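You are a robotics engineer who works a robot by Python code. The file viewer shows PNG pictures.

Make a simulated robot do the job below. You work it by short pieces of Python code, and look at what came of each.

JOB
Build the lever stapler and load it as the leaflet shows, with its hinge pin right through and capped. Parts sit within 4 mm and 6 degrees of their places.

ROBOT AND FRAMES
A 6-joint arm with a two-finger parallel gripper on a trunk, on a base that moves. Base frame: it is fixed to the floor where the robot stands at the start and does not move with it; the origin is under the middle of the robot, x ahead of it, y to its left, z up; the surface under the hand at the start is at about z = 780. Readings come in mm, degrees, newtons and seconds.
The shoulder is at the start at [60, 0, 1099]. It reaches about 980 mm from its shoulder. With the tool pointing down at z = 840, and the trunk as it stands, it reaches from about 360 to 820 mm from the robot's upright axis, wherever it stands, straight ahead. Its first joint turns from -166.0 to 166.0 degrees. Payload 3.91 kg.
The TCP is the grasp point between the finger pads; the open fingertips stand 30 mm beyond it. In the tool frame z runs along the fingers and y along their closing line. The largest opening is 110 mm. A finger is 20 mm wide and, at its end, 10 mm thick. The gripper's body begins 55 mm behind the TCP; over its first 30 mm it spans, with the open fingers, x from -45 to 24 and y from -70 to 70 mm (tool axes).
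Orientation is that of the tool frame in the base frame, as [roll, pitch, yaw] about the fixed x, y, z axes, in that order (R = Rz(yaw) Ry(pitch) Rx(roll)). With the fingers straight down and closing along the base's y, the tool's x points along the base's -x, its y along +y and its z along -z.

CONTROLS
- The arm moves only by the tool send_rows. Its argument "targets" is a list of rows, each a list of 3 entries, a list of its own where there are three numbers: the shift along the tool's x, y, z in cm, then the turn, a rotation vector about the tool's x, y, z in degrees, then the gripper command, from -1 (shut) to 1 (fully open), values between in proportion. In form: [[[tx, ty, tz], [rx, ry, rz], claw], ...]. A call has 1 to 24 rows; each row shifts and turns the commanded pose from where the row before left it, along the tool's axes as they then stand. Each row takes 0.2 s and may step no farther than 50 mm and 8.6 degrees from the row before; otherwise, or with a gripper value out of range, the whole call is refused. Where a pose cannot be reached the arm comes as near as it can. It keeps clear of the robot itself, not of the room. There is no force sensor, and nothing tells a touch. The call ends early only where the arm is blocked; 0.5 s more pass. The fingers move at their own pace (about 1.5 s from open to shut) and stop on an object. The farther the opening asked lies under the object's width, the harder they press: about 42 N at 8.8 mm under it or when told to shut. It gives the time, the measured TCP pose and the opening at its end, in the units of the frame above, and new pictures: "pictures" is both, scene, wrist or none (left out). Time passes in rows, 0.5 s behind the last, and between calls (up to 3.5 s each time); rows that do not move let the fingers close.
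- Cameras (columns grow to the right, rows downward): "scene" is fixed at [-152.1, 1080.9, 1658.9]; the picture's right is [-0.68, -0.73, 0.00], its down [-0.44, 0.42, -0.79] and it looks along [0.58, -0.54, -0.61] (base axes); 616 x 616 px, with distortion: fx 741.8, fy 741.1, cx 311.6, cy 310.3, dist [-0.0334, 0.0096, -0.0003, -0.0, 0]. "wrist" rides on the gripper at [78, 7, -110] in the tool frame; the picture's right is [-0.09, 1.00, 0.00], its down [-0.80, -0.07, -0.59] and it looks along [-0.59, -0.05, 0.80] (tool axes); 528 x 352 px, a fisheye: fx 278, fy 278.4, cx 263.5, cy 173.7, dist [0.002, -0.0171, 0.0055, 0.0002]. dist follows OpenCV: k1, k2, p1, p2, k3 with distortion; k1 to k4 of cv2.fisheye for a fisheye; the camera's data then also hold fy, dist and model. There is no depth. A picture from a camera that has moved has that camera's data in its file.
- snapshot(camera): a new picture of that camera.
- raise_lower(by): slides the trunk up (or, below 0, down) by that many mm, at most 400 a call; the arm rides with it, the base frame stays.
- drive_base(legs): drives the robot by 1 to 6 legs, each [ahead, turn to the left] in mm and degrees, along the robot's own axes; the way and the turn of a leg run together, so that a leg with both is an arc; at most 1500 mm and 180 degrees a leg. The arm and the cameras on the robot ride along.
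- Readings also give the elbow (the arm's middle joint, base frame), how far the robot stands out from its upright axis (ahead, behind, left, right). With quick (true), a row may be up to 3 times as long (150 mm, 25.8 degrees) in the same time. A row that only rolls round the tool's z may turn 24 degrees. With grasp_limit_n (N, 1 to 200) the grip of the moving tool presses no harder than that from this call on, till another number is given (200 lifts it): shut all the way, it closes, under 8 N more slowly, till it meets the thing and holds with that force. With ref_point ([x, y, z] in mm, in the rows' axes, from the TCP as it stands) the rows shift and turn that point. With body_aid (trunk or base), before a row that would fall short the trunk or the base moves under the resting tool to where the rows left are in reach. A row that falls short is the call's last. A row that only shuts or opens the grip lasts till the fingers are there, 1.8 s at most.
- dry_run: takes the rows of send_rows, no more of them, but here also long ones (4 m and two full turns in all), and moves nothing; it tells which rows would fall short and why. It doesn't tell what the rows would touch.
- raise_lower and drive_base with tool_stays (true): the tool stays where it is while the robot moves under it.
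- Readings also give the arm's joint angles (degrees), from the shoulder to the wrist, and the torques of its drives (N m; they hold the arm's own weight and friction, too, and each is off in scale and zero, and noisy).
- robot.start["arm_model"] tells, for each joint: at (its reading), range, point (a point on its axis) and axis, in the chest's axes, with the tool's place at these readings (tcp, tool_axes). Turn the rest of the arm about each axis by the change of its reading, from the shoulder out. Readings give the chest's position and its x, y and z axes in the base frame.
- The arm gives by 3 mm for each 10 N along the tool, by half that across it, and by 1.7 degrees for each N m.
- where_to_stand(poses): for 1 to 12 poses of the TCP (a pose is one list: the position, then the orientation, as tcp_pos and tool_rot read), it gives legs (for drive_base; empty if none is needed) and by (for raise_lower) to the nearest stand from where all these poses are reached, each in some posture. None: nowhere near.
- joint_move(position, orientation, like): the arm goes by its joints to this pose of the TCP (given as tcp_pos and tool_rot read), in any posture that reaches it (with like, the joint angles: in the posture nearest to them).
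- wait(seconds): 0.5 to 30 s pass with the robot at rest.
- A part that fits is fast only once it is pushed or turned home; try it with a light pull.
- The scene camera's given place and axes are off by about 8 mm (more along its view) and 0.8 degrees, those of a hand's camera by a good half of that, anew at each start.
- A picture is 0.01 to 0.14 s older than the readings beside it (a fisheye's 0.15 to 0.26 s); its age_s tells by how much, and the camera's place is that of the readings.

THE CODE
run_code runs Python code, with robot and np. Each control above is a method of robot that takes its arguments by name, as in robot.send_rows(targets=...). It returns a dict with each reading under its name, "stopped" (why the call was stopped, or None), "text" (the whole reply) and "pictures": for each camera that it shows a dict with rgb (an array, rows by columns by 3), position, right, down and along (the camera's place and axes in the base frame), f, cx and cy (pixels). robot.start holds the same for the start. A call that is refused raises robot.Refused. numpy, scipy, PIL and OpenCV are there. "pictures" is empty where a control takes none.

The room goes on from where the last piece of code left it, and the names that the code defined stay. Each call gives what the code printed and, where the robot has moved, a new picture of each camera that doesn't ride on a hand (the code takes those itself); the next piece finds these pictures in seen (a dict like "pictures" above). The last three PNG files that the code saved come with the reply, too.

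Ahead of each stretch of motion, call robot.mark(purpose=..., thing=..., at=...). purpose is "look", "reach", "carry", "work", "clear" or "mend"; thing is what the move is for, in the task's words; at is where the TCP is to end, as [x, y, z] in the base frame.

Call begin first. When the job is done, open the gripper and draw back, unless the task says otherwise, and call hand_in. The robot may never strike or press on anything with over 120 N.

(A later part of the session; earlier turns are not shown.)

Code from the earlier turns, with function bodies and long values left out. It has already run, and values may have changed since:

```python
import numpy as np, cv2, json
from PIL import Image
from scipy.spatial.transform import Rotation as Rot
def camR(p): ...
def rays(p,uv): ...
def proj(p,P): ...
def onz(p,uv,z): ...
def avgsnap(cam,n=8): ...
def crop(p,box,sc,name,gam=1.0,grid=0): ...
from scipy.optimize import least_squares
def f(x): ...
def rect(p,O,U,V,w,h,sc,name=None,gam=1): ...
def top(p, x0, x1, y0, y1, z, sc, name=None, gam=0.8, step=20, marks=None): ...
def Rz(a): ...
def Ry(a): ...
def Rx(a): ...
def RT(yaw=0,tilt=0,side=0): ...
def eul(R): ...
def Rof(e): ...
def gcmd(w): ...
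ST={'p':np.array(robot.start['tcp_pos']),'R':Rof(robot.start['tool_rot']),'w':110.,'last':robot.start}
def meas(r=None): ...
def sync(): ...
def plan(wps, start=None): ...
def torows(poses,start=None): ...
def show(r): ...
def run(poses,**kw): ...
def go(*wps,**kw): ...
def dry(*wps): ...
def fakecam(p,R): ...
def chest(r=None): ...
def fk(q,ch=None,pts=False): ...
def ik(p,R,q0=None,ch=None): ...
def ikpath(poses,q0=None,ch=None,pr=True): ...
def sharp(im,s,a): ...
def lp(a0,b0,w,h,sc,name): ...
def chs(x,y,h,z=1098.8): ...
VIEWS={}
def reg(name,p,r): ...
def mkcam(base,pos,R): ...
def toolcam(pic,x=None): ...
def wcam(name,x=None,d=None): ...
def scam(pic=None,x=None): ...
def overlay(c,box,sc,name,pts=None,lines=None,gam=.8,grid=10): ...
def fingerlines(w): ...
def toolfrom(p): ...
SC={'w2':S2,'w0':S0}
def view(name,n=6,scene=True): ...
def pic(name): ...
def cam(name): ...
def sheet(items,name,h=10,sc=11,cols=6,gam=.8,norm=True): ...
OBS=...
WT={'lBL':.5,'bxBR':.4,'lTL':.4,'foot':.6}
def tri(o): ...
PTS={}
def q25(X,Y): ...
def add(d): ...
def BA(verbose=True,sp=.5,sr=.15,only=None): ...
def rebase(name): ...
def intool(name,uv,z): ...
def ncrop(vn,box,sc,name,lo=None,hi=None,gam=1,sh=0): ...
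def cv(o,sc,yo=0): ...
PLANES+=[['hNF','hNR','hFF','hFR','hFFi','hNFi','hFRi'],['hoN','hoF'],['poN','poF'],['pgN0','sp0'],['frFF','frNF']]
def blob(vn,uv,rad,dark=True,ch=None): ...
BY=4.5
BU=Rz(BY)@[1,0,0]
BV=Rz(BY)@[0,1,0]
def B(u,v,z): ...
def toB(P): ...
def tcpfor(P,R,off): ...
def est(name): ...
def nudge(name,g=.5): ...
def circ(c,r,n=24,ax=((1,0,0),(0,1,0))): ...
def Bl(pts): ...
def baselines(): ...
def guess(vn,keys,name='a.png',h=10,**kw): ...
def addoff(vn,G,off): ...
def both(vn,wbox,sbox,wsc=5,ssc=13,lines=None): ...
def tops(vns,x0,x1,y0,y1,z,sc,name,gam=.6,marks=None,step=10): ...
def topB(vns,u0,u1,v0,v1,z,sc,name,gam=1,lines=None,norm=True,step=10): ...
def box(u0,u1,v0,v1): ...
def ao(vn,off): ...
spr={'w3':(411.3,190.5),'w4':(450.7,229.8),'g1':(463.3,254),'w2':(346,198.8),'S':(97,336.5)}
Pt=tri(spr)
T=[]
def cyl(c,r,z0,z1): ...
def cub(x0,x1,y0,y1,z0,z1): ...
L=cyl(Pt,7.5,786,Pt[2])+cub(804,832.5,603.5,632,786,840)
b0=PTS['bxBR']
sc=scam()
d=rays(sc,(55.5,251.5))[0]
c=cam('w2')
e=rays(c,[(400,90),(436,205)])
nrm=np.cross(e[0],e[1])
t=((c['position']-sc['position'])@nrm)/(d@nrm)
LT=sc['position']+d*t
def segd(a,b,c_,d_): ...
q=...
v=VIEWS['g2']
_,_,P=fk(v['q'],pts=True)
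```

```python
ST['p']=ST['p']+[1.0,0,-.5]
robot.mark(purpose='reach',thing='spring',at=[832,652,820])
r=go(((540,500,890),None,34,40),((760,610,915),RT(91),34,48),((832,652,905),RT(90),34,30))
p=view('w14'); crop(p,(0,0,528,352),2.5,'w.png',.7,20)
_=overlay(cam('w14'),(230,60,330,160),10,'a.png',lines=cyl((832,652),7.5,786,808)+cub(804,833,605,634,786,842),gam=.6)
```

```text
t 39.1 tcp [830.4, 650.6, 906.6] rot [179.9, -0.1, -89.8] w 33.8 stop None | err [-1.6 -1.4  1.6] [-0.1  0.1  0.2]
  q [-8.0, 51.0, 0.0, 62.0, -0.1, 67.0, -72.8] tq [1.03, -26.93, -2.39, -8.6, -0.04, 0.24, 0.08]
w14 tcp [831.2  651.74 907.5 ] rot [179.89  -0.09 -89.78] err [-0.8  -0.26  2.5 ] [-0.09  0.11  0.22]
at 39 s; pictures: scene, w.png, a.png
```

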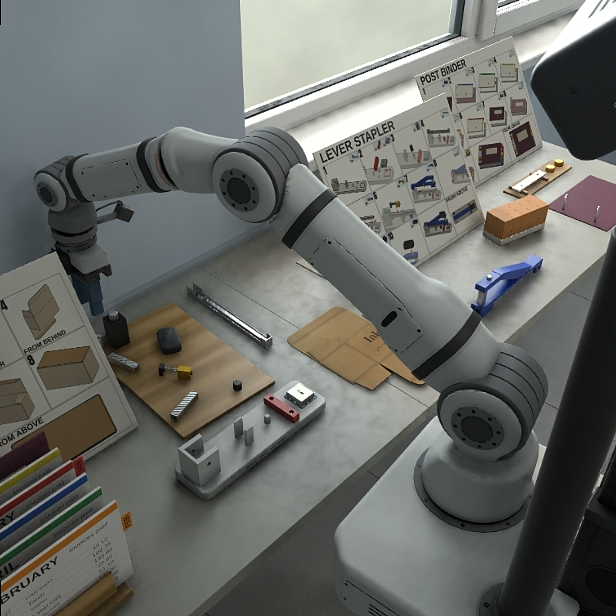

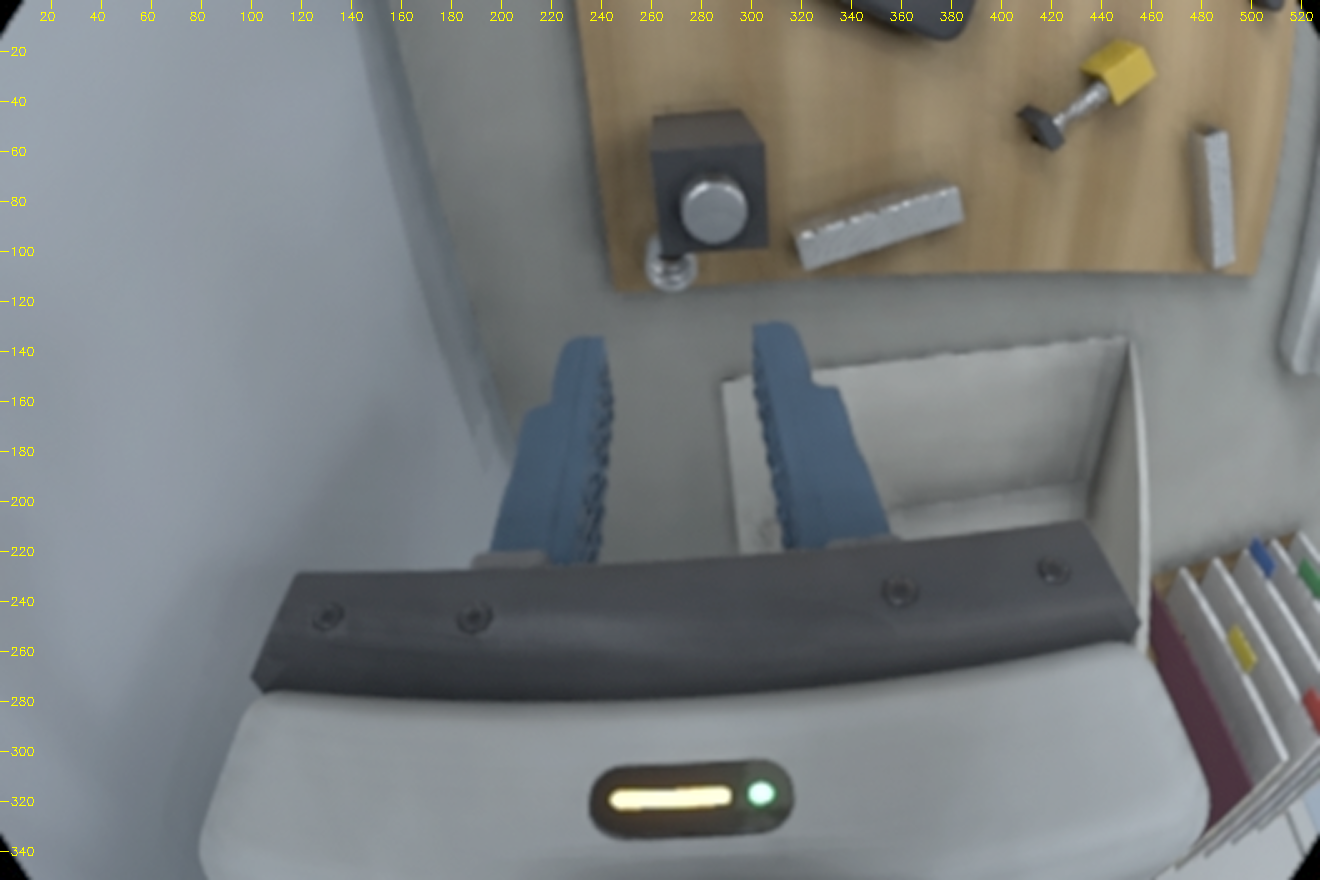

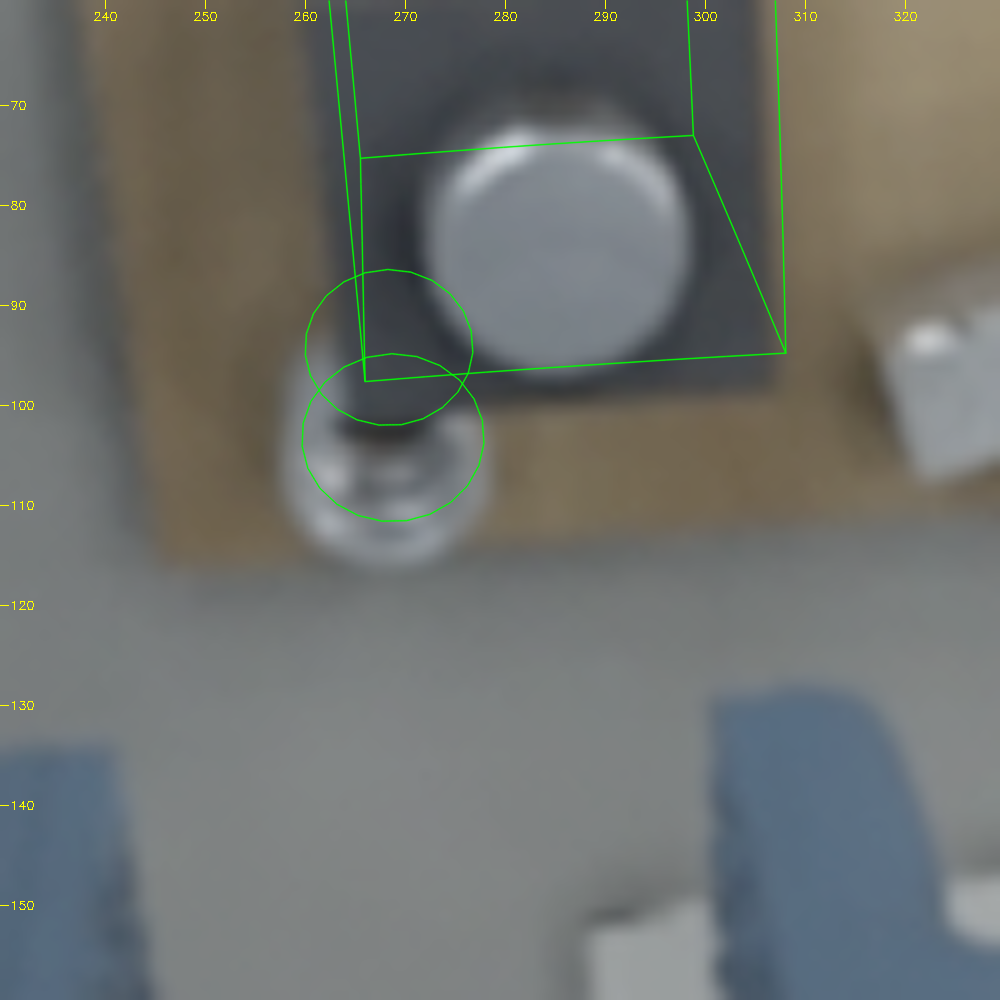

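```python
add({'hoA':{'w9':(282.5,218),'w14':(264.3,101.2)},'hoB':{'w9':(319.3,210),'w14':(307.2,98.6)},'hoC':{'w9':(271,149.3),'w14':(260.6,46.3)},'hoD':{'w9':(304,141.7),'w14':(296.3,43.7)},
 'hoE':{'w9':(274.2,190),'w14':(260.0,59.8)},'hoG':{'w9':(313.5,181.5),'w14':(305.2,57.3)},'bFL':{'w9':(266.9,205.8),'w14':(245,116.7)},'pinh':{'w14':(285.2,84.6)},'spr':dict(spr,w14=(268.2,106.7))})
for k in('hoA','hoB','hoC','hoD','hoE','hoG','bFL','spr'): PTS[k]=tri(OBS[k])
WT['spr']=.4
G=guess('w14',['s2c','s2d','bNL','bxf','s1a','s1b','py'],'a.png')
sheet([('w14',k,OBS[k]['w14']) for k in('hoA','hoB','hoC','hoD','hoE','hoG','bFL')],'b.png')
```

```text
at 39 s; pictures: a.png, b.png
```

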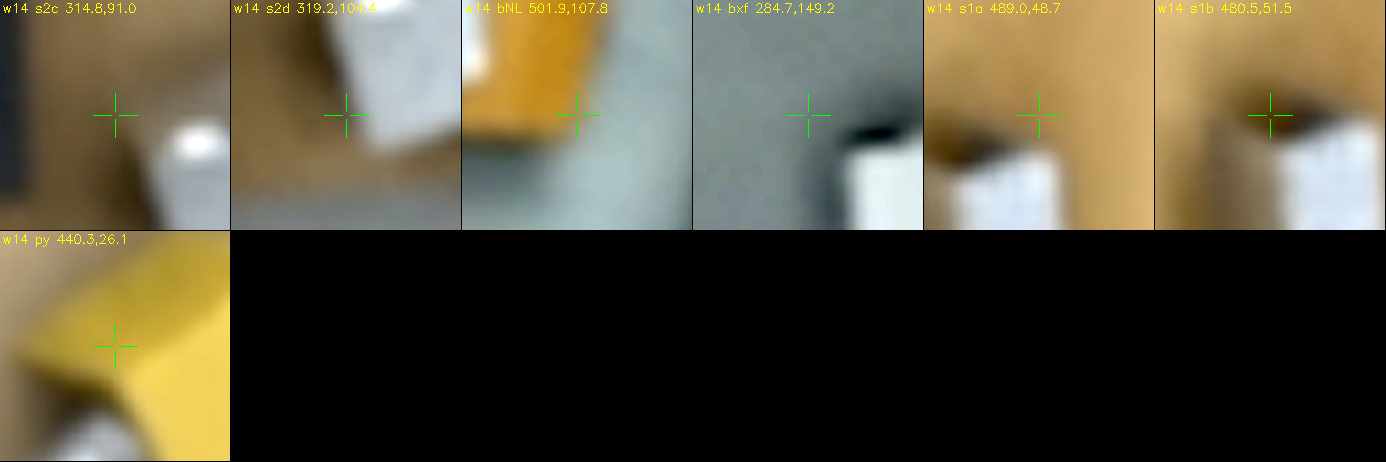

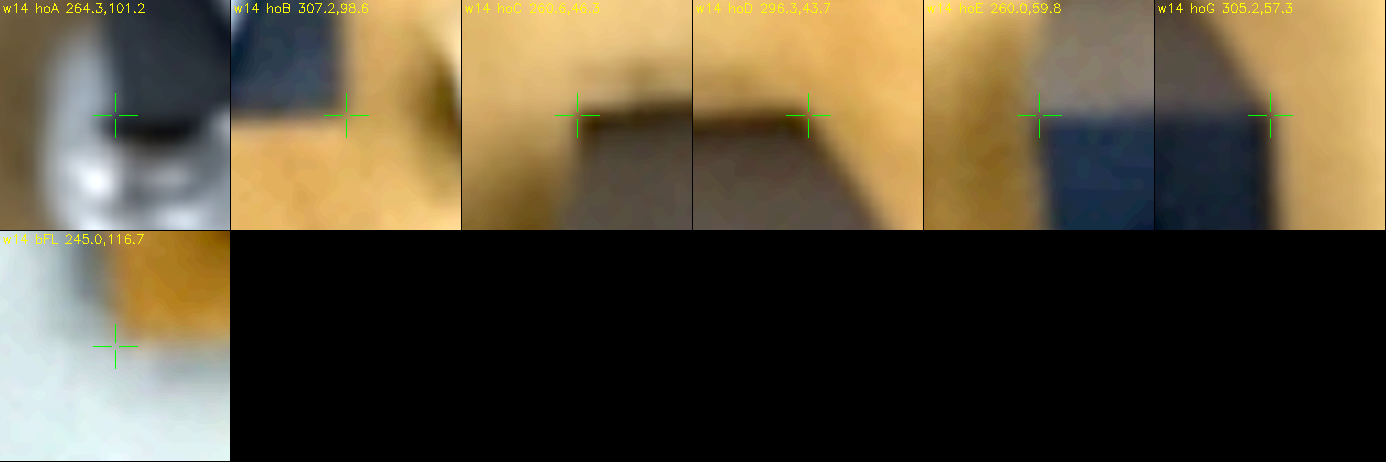

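```python
addoff('w14',G,{'s2c':(2.0,2.7),'s2d':(2.2,3.8),'bNL':(-.5,2),'bxf':(3.4,2.9),'s1a':(1.5,2.7),'s1b':(.7,2.6),'py':(0.2,2.8)})
OBS['hoC']['w14']=(260.4,45.6); OBS['hoD']['w14']=(296.2,43.0); OBS['hoG']['w14']=(305.3,56.7)
PLANES+=[['hoA','hoB','hoE','hoG'],['hoC','hoD','bFL','bFR']]
for k in('a11NR','a11FF','a12NR','a12FF'): OBS.pop(k)
BA(sp=.8,only=['spr','pinh','hoA','hoB','hoE','hoG','hoC','s2c','s2d','s1a','s1b','sp1','hoN'])
print(est('w14')[0],ST['p'],onz(cam('w14'),(268.2,106.7),808))
```

```text
cost 120.0 n 561 w [ 8.11 -4.37 -4.7   0.16 -0.16  0.23] sd [0.45 0.33 0.73 0.11 0.1  0.09] 
s [ 3.07 -5.96 -6.45 -0.34  0.67 -0.76] sd [2.27 3.2  3.03 0.13 0.14 0.11] {'a': 9.52, 'z': 30.05, 'b': 0.95}
g1 [ 0.19 -0.73 -1.39 -0.07 -0.04  0.07]
w10 [-0.1  -0.17  0.2   0.   -0.02  0.03]
w11 [-0.43  0.23 -0.05 -0.02  0.01  0.07]
w12 [-0.31  0.48  0.1   0.03 -0.02  0.02]
w13 [-0.71 -0.56 -0.75 -0.03  0.03 -0.  ]
w14 [-0.76 -1.52 -1.4  -0.03  0.04 -0.03]
w2 [-0.76  0.48  0.82 -0.02  0.02 -0.02]
w3 [ 0.07  0.75 -0.23  0.13  0.13  0.01]
w4 [ 0.8   0.99  0.66 -0.33  0.03  0.24]
w5 [ 0.77  0.23  0.66  0.11 -0.22 -0.37]
w6 [ 0.03 -0.77  0.61 -0.01 -0.01  0.04]
w7 [ 0.96  0.68  0.03 -0.06  0.04  0.02]
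w9 [ 0.3  -0.33  0.25 -0.03  0.14  0.02]
pinh [818.9  619.84 852.32] [0.57 0.64 0.92]
s1a [607.08 598.12 799.51] [0.38 0.38 0.89]
s1b [619.31 602.74 799.46] [0.39 0.39 0.89]
s2c [789.96 647.5  799.58] [0.58 0.6  0.89]
s2d [786.1  660.46 799.67] [0.59 0.61 0.89]
sp1 [483.77 555.16 809.02] [0.57 0.43 1.19]
hoN [450.69 691.08 831.77] [0.58 0.7  0.9 ]
hoA [833.45 634.01 842.9 ] [0.59 0.75 1.  ]
hoB [804.24 634.05 842.84] [0.56 0.73 1.  ]
hoC [833.98 605.39 786.14] [0.6  0.65 0.89]
hoE [833.42 604.87 842.92] [0.6  0.67 1.  ]
hoG [804.65 604.75 842.94] [0.55 0.64 1.  ]
spr [831.63 652.92 807.36] [0.9  0.79 1.18]
[('w2', 's1b', [0.8, -0.9]), ('w2', 'an1', [-0.9, -0.6]), ('S', 'hFRi', [0.9, -0.2]), ('S', 'an2', [1.0, -0.1]), ('S', 'spr', [-0.4, 0.9]), ('w4', 'spr', [-0.8, 0.2]), ('w10', 'frFF', [0.7, -0.0]), ('w5', 's1a', [-0.1, 0.9]), ('g1', 'lBL', [0.2, 0.8]), ('w3', 'f-1-1', [0.3, -1.0]), ('w3', 'f1-1', [1.2, 0.8]), ('S:w4', 'f-11', [0.4, -0.9])]
[830.44 650.22 906.1 ] [832. 652. 905.] [[831.74 652.75 808.  ]]
at 39 s; pictures: none, as the robot has not moved
```

```python
nudge('w14',.7)
r=go(((831.4,653.3,850),RT(90),34,28),((831.4,653.3,820.5),None,34,12),(None,None,0),grasp_limit_n=15)
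p=view('g3'); ncrop('g3',(200,90,340,220),9,'w.png',sh=.5,gam=.7);
```

```text
t 42.3 tcp [831.1, 653.4, 822.5] rot [-179.8, 0.2, -90.3] w 16.4 stop None | err [-0.3  0.1  2. ] [ 0.2 -0.2 -0.3]
  q [-8.1, 56.7, 0.0, 64.7, 0.1, 58.3, -72.2] tq [1.0, -27.97, -2.32, -8.17, -0.18, 0.21, 0.07]
g3 tcp [831.92 652.44 821.29] rot [-179.87    0.1   -90.35] err [ 0.52 -0.86  0.79] [ 0.1  -0.13 -0.35]
at 42 s; pictures: scene, w.png
```

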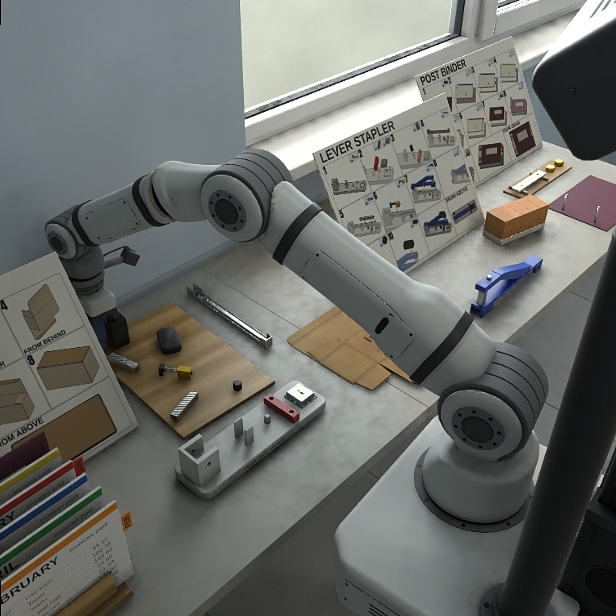

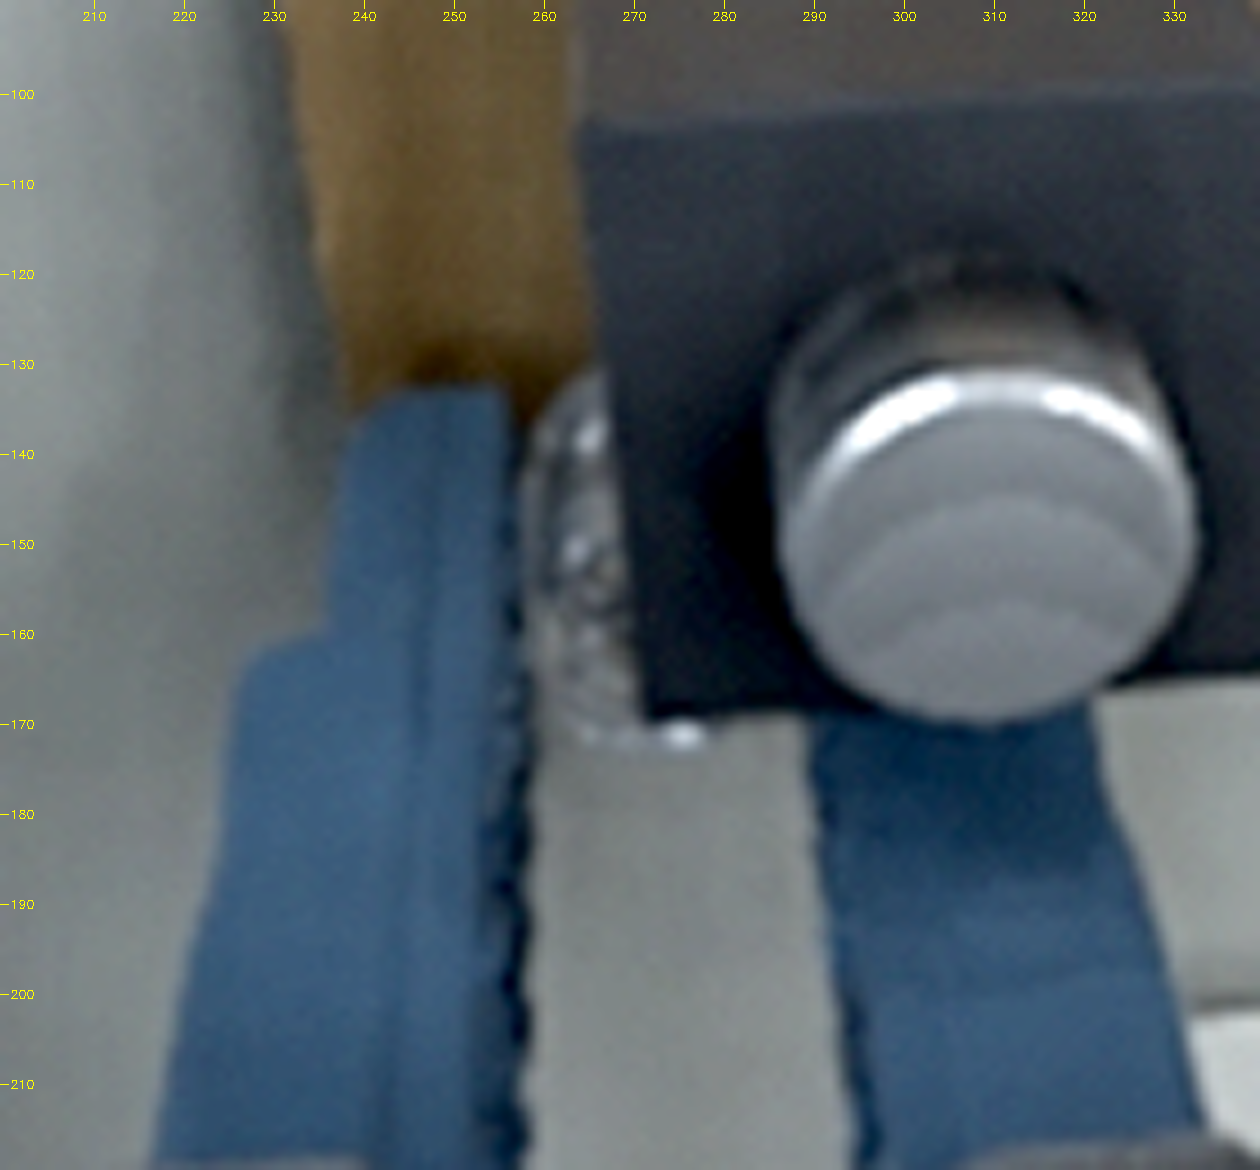

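```python
robot.mark(purpose='carry',thing='spring',at=B(0,0,831).tolist())
r=go((ST['p']+[0,0.5,30],None,0,15),(ST['p']+[0,0.5,85],None,0,30),((740,610,905),RT(91),0,45),(B(20,0,885),RT(BY+90),0,45),(B(0,0,858),RT(BY+90),0,17))
p=view('w15'); ncrop('w15',(200,60,340,220),8,'w.png',sh=.5,gam=.9);
ncrop('S:w15',(240,380,310,440),16,'a.png',sh=.5,gam=.9);
```

```text
t 45.9 tcp [484.5, 557.1, 856.1] rot [-179.5, 0.1, -85.5] w 16.4 stop None | err [ 0.8  1.9 -1.9] [ 0.14 -0.49 -0.  ]
  q [-10.5, 14.0, 0.0, 140.2, 0.0, 25.2, -74.4] tq [0.56, -12.45, -2.38, -5.05, -0.07, 0.34, 0.07]
w15 tcp [484.3  557.01 856.36] rot [-179.46    0.11  -85.65] err [ 0.6   1.81 -1.64] [ 0.15 -0.53 -0.15]
at 46 s; pictures: scene, w.png, a.png
```

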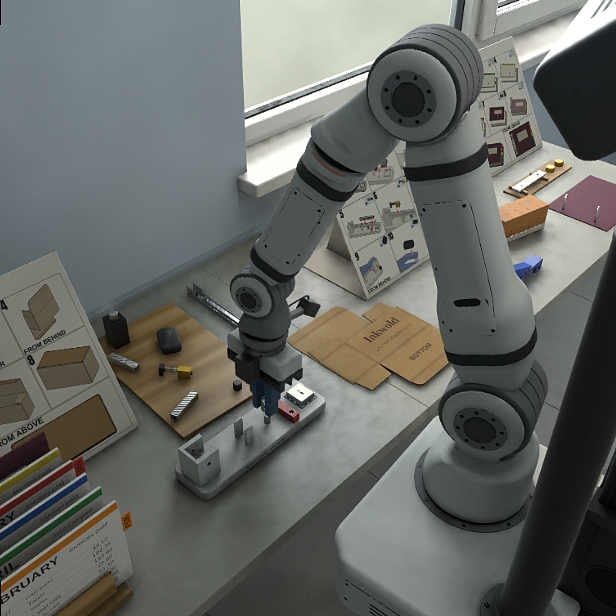

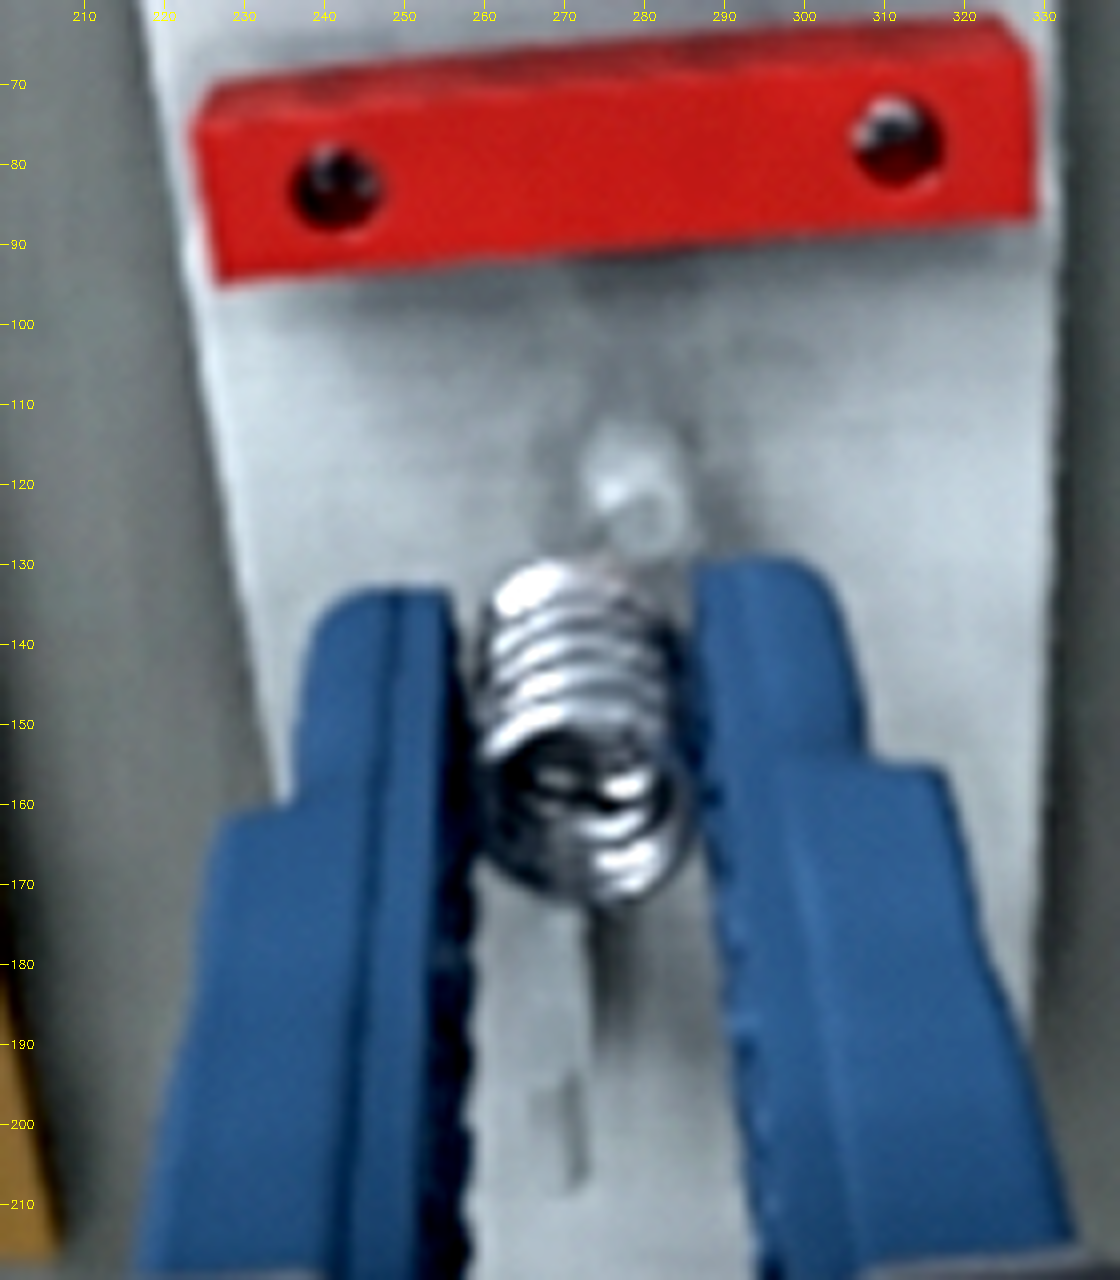

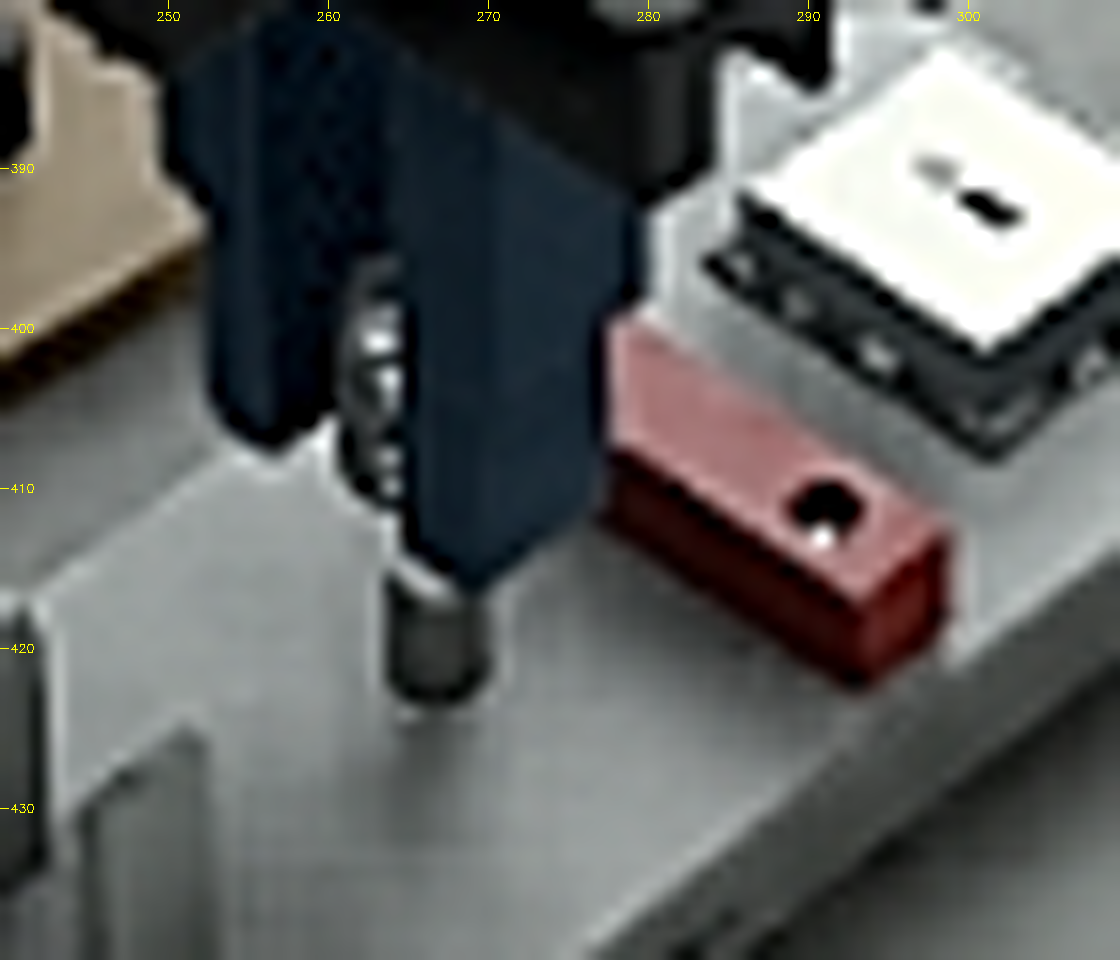

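```python
def locate(vn,obs,sp=1.0,sr=.15,pr=True):
    # place one view by known points only
    P=np.array([PTS[k] if isinstance(k,str) else k for k,_ in obs]); uv=np.array([u for _,u in obs])
    f=lambda d:np.r_[(proj(wcam(vn,None,d),P)-uv).ravel()/.4,d[:3]/sp,d[3:]/sr]
    r=least_squares(f,np.zeros(6)); VIEWS[vn]['d']=r.x
    if pr: print(vn,'d',r.x,'res',(r.fun[:-6]*.4).round(1),'tcp B',toB(est(vn)[0]),'ST B',toB(ST['p']))
locate('w15',[('st2',(241.5,83)),('st1',(311.7,77.2)),('sp1',(279.8,124.5))])
tp,tR=est('w15'); c=cam('w15')
print('peg',toB(onz(c,(279.8,124.5),809)),'holes',toB(onz(c,[(241.5,83),(311.7,77.2)],810.5)))
s1=intool('w15',(272.3,161.2),14)[0]; s0=intool('w15',(270.5,129.5),35)[0]; print(s1,s0,toB(tp+tR@s1),toB(tp+tR@(s0-[7.8,0,0])))
```

```text
w15 d [ 4.35  2.5   3.31 -0.03 -0.08 -0.02] res [-1.3  0.3  1.2  0.5 -0.4 -0.5] tcp B [  5.28   3.9  859.67] ST B [  0.   0. 858.]
peg [[ -0.18   0.34 809.  ]] holes [[ 21.13 -31.07 810.5 ]
 [-21.77 -31.42 810.5 ]]
[-0.52 -0.25 14.  ] [ 8.51 -0.13 35.  ] [  5.68   4.43 845.67] [  5.78   3.24 824.67]
at 46 s; pictures: none, as the robot has not moved
```

```python
p=view('w16'); print(p['age_s'],pic('w15')['age_s'])
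a=ncrop('w15',(200,60,340,220),5,'w.png',sh=.5,gam=.9); b=ncrop('w16',(200,60,340,220),5,'w.png',sh=.5,gam=.9)
Image.fromarray(np.hstack([a,b])).save('w.png')
a=ncrop('S:w15',(240,380,310,440),10,'a.png',sh=.5,gam=.9); b=ncrop('S:w16',(240,380,310,440),10,'a.png',sh=.5,gam=.9)
Image.fromarray(np.hstack([a,b])).save('a.png')
```

```text
w16 tcp [484.3  557.01 856.36] rot [-179.46    0.11  -85.65] err [ 0.6   1.81 -1.64] [ 0.15 -0.53 -0.15]
0.222 0.222
at 46 s; pictures: w.png, a.png
```

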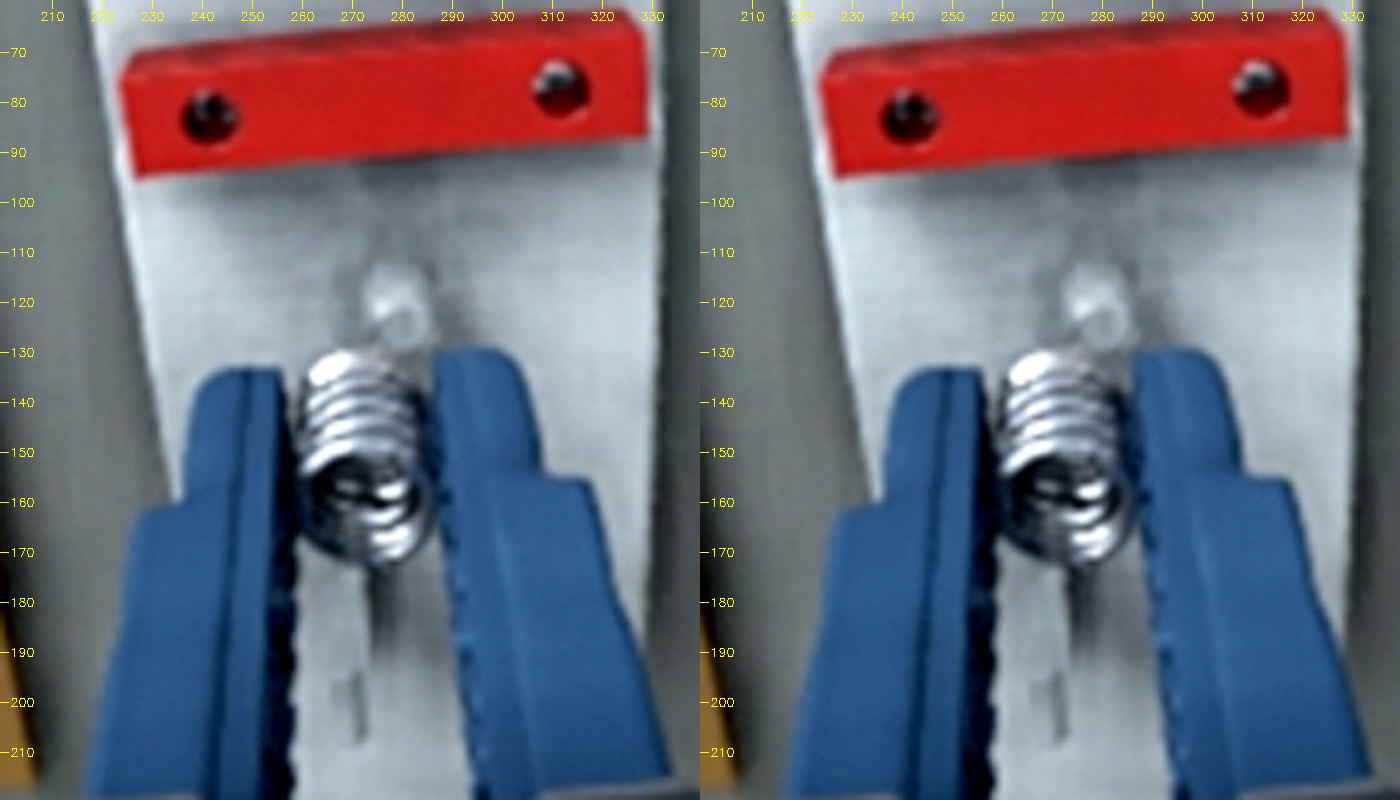

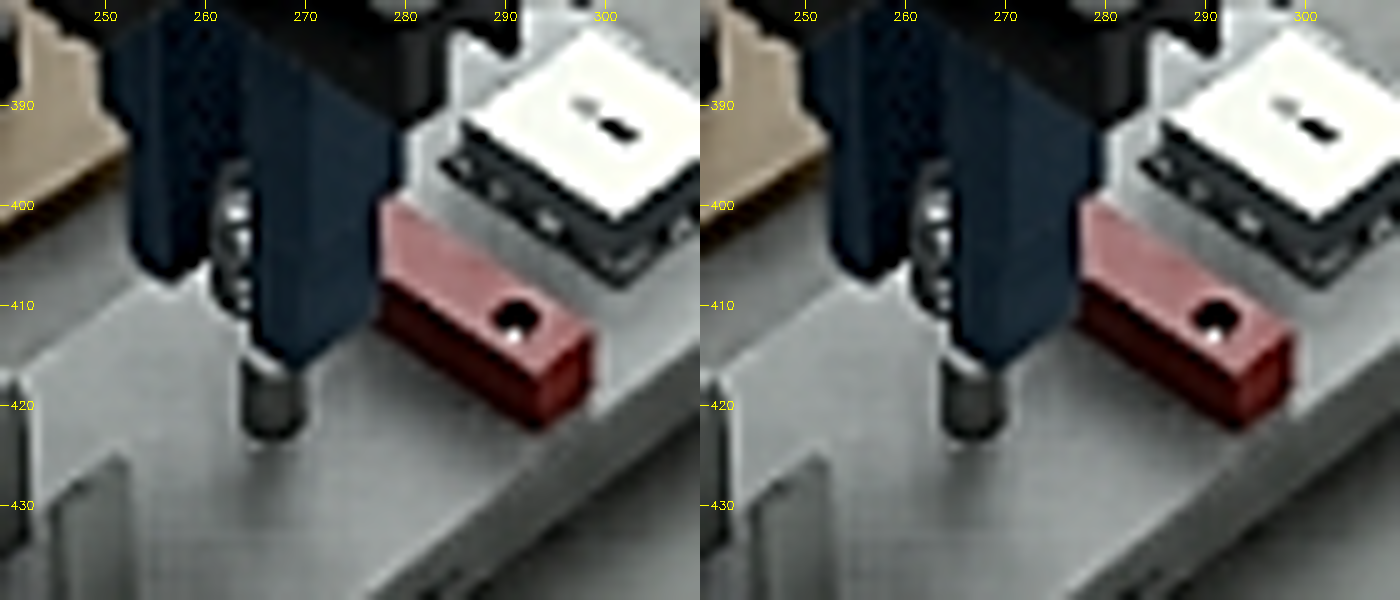

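```python
r=robot.wait(seconds=.5); ST['last']=r; show(r)
p=view('w16'); print(p['age_s'])
a=ncrop('w15',(200,60,340,220),5,'w.png',sh=.5,gam=.9); b=ncrop('w16',(200,60,340,220),5,'w.png',sh=.5,gam=.9)
Image.fromarray(np.hstack([a,b])).save('w.png')
a=ncrop('S:w15',(240,380,310,440),10,'a.png',sh=.5,gam=.9); b=ncrop('S:w16',(240,380,310,440),10,'a.png',sh=.5,gam=.9)
Image.fromarray(np.hstack([a,b])).save('a.png')
```

```text
t 46.4 tcp [484.2, 558.7, 857.2] rot [-179.5, 0.2, -85.7] w 16.4 stop None | err [ 0.5  3.5 -0.8] [ 0.24 -0.48 -0.2 ]
  q [-10.5, 14.0, 0.0, 140.1, 0.0, 25.4, -74.5] tq [0.77, -11.62, -2.45, -5.29, -0.13, 0.3, 0.07]
w16 tcp [485.21 557.3  856.28] rot [-179.53    0.06  -85.82] err [ 1.51  2.1  -1.72] [ 0.1  -0.47 -0.32]
0.23
at 46 s; pictures: scene, w.png, a.png
```

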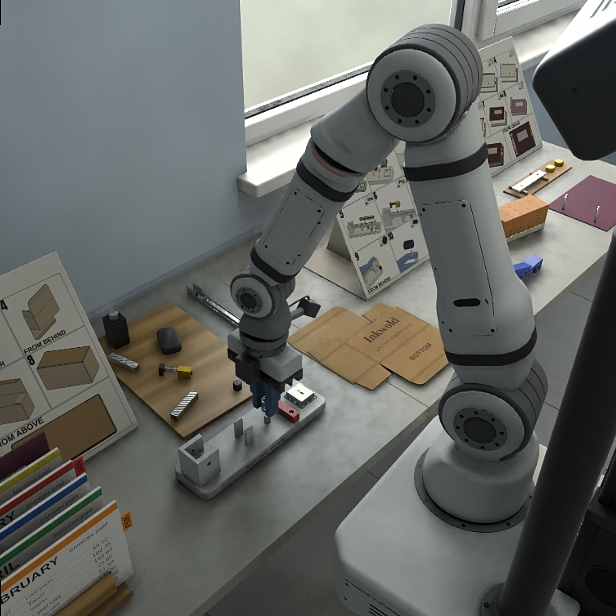

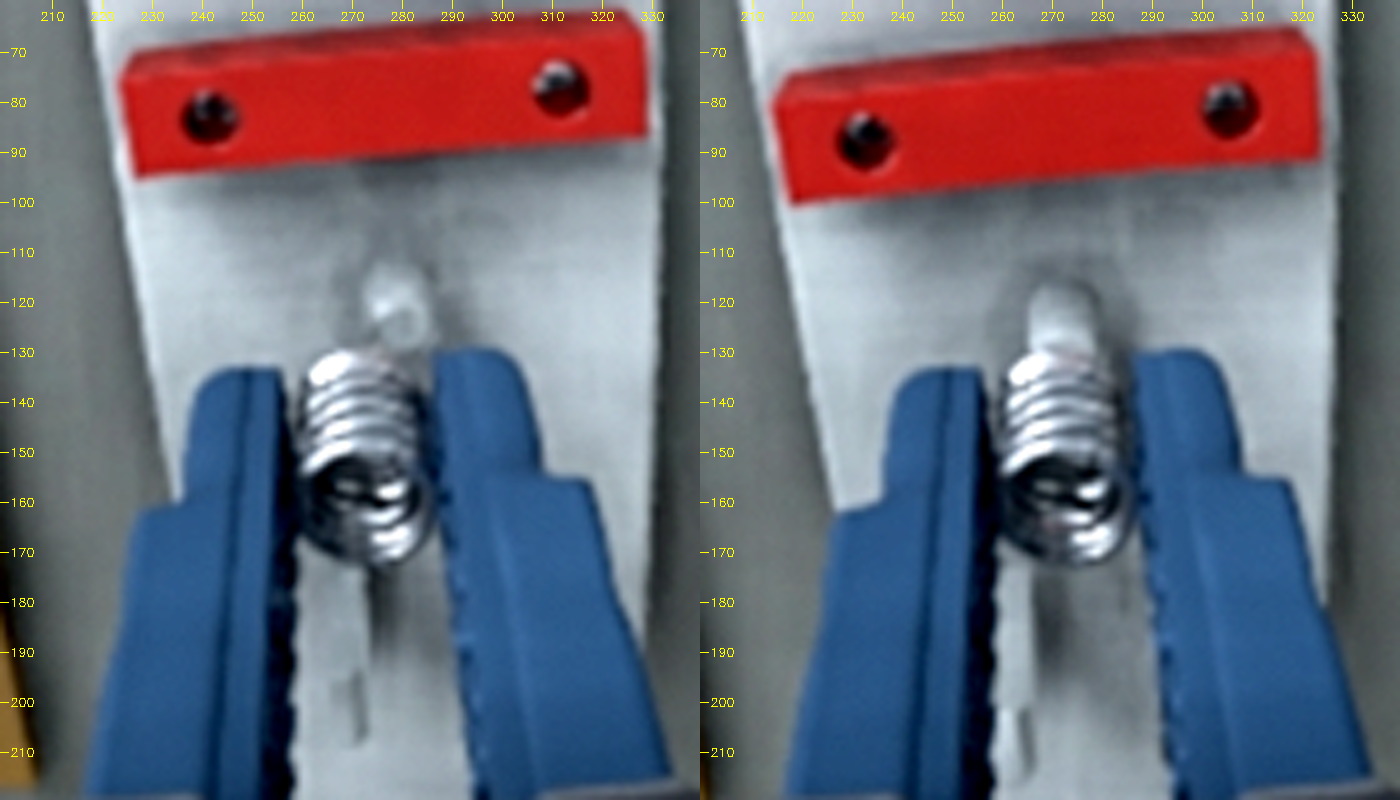

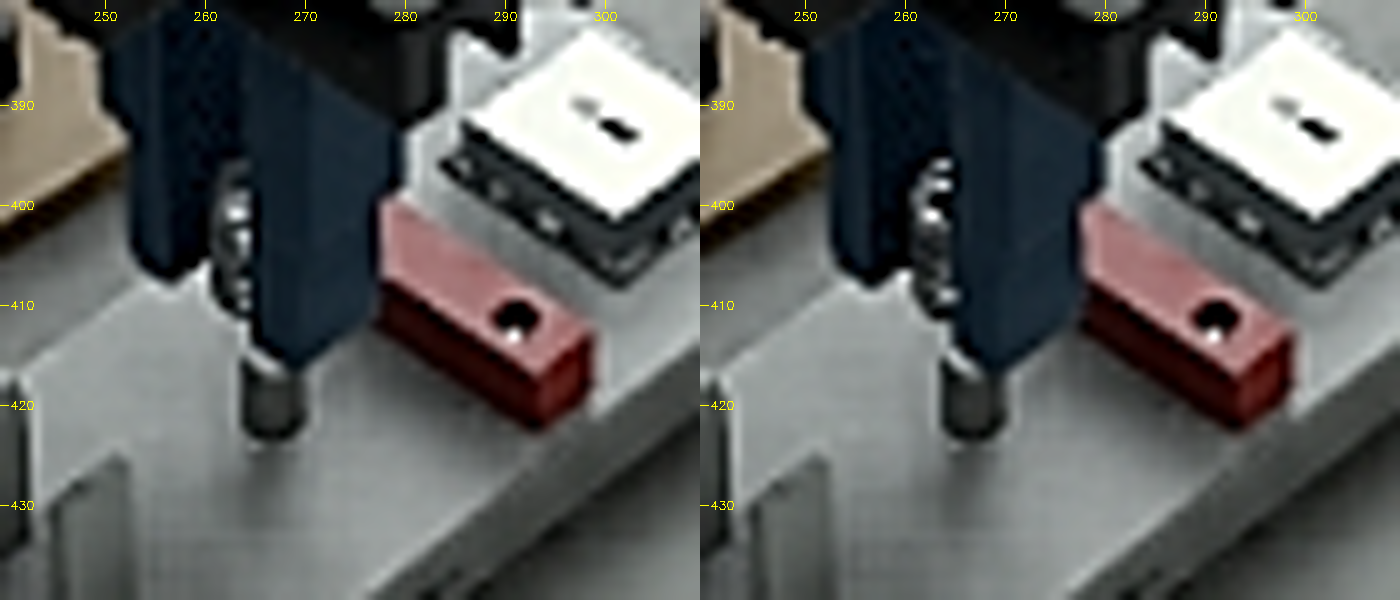

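```python
print({k:v['pic']['age_s'] for k,v in VIEWS.items()})
_view=view
def view(name,n=6,scene=True,wait=True):
    if wait:
        r0=ST['last']; r=robot.wait(seconds=.5); ST['last']=r
    p=_view(name,n,scene); v=VIEWS[name]
    # mean of the independent readings
    ps=[v['tp'],meas()[0]]; Rs=[v['tR'],meas()[1]]
    v['tp']=np.mean(ps,0); v['tR']=Rot.from_matrix(Rs).mean().as_matrix(); return p
h1=blob('w16',(305.5,81.5),8.5,ch=0)[0]; h2=blob('w16',(232.7,87.8),8.5,ch=0)[0]; print(h1,h2)
locate('w16',[('st2',(232.7,87.8)),('st1',(305.5,81.5))])
tp,tR=est('w16'); c=cam('w16')
print('peg base',toB(onz(c,(272.2,122.3),796.5)),toB(tp+tR@s1),toB(tp+tR@(s0-[7.8,0,0])))
_=overlay(c,(200,60,340,220),8,'w.png',lines=cyl(B(0,0,0),4.5,796.5,809)+[circ(tp+tR@s1,8),circ(tp+tR@(s1+[0,0,21]),8)],gam=1)
```

```text
{'w0': 0.228, 'w1': 0.222, 'w2': 0.205, 'w3': 0.221, 'w4': 0.217, 'g1': 0.225, 'w5': 0.2, 'w6': 0.226, 'w7': 0.205, 'w8': 0.2, 'w9': 0.231, 'g2': 0.221, 'w10': 0.227, 'w11': 0.206, 'w12': 0.219, 'w13': 0.213, 'w14': 0.218, 'g3': 0.221, 'w15': 0.222, 'w16': 0.23}
[305.64  81.81] [232.57  88.15]
w16 d [-0.93  0.36  0.85 -0.    0.02 -0.02] res [-0.2  0.   0.3  0. ] tcp B [  0.77   2.41 857.13] ST B [  0.   0. 858.]
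peg base [[  0.25   1.64 796.5 ]] [  1.14   2.93 843.13] [  1.17   1.73 822.13]
at 46 s; pictures: w.png
```

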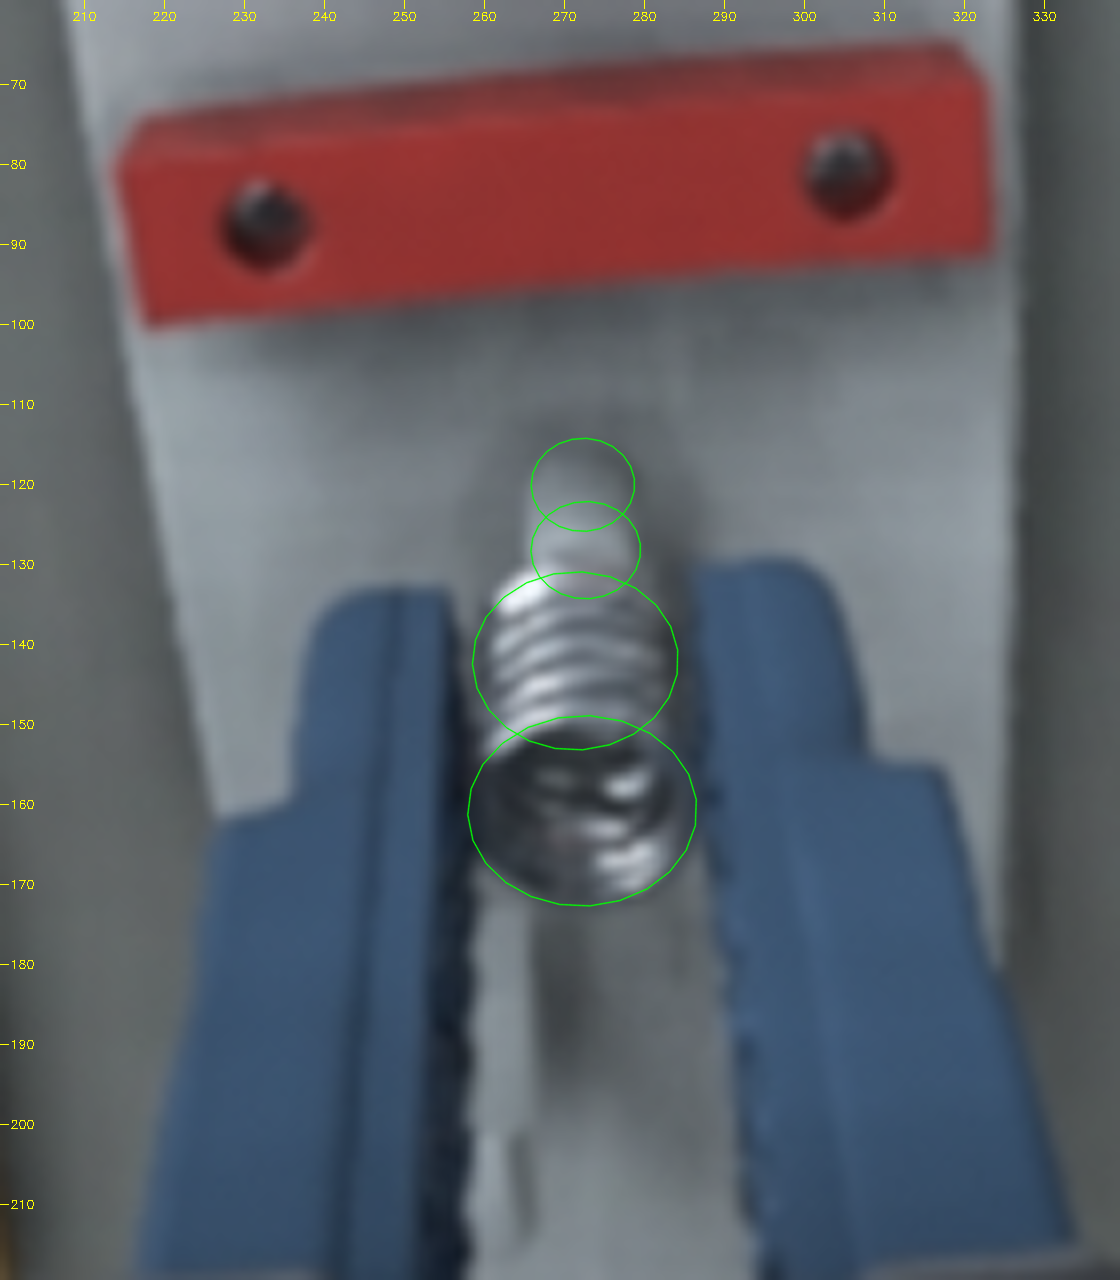

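```python
r=go((ST['p']-1.0*BU-1.6*BV+[0,0,-11],None,0,6))
p=view('w17')
def barholes(vn):
    c=cam(vn); return [(k,blob(vn,proj(c,PTS[k])[0],9,ch=0)[0]) for k in('st1','st2')]
locate('w17',barholes('w17')); tp,tR=est('w17'); print(toB(tp+tR@s1),toB(tp+tR@(s0-[7.8,0,0])))
_=overlay(cam('w17'),(200,60,340,220),8,'w.png',lines=cyl(B(0,0,0),4.5,796.5,809)+[circ(tp+tR@s1,8),circ(tp+tR@(s1+[0,0,21]),8)],gam=1)
```

```text
t 47.1 tcp [484.6, 556.7, 845.2] rot [-179.5, 0.2, -85.7] w 16.4 stop None | err [ 1.77  3.17 -1.8 ] [ 0.24 -0.48 -0.2 ]
  q [-10.3, 15.8, 0.0, 140.6, 0.1, 23.0, -74.7] tq [0.37, -12.63, -2.54, -4.56, -0.23, 0.23, 0.15]
w17 tcp [483.26 555.87 844.93] rot [-179.55    0.1   -85.68] err [ 0.43  2.34 -2.07] [ 0.13 -0.44 -0.18]
w17 d [-0.42 -0.18  0.23 -0.01  0.02 -0.05] res [ 0.1  0.2 -0.1 -0.2] tcp B [ -0.27   0.88 845.44] ST B [ -1.   -1.6 847. ]
[  0.1    1.42 831.45] [  0.13   0.26 810.44]
at 48 s; pictures: scene, w.png
```

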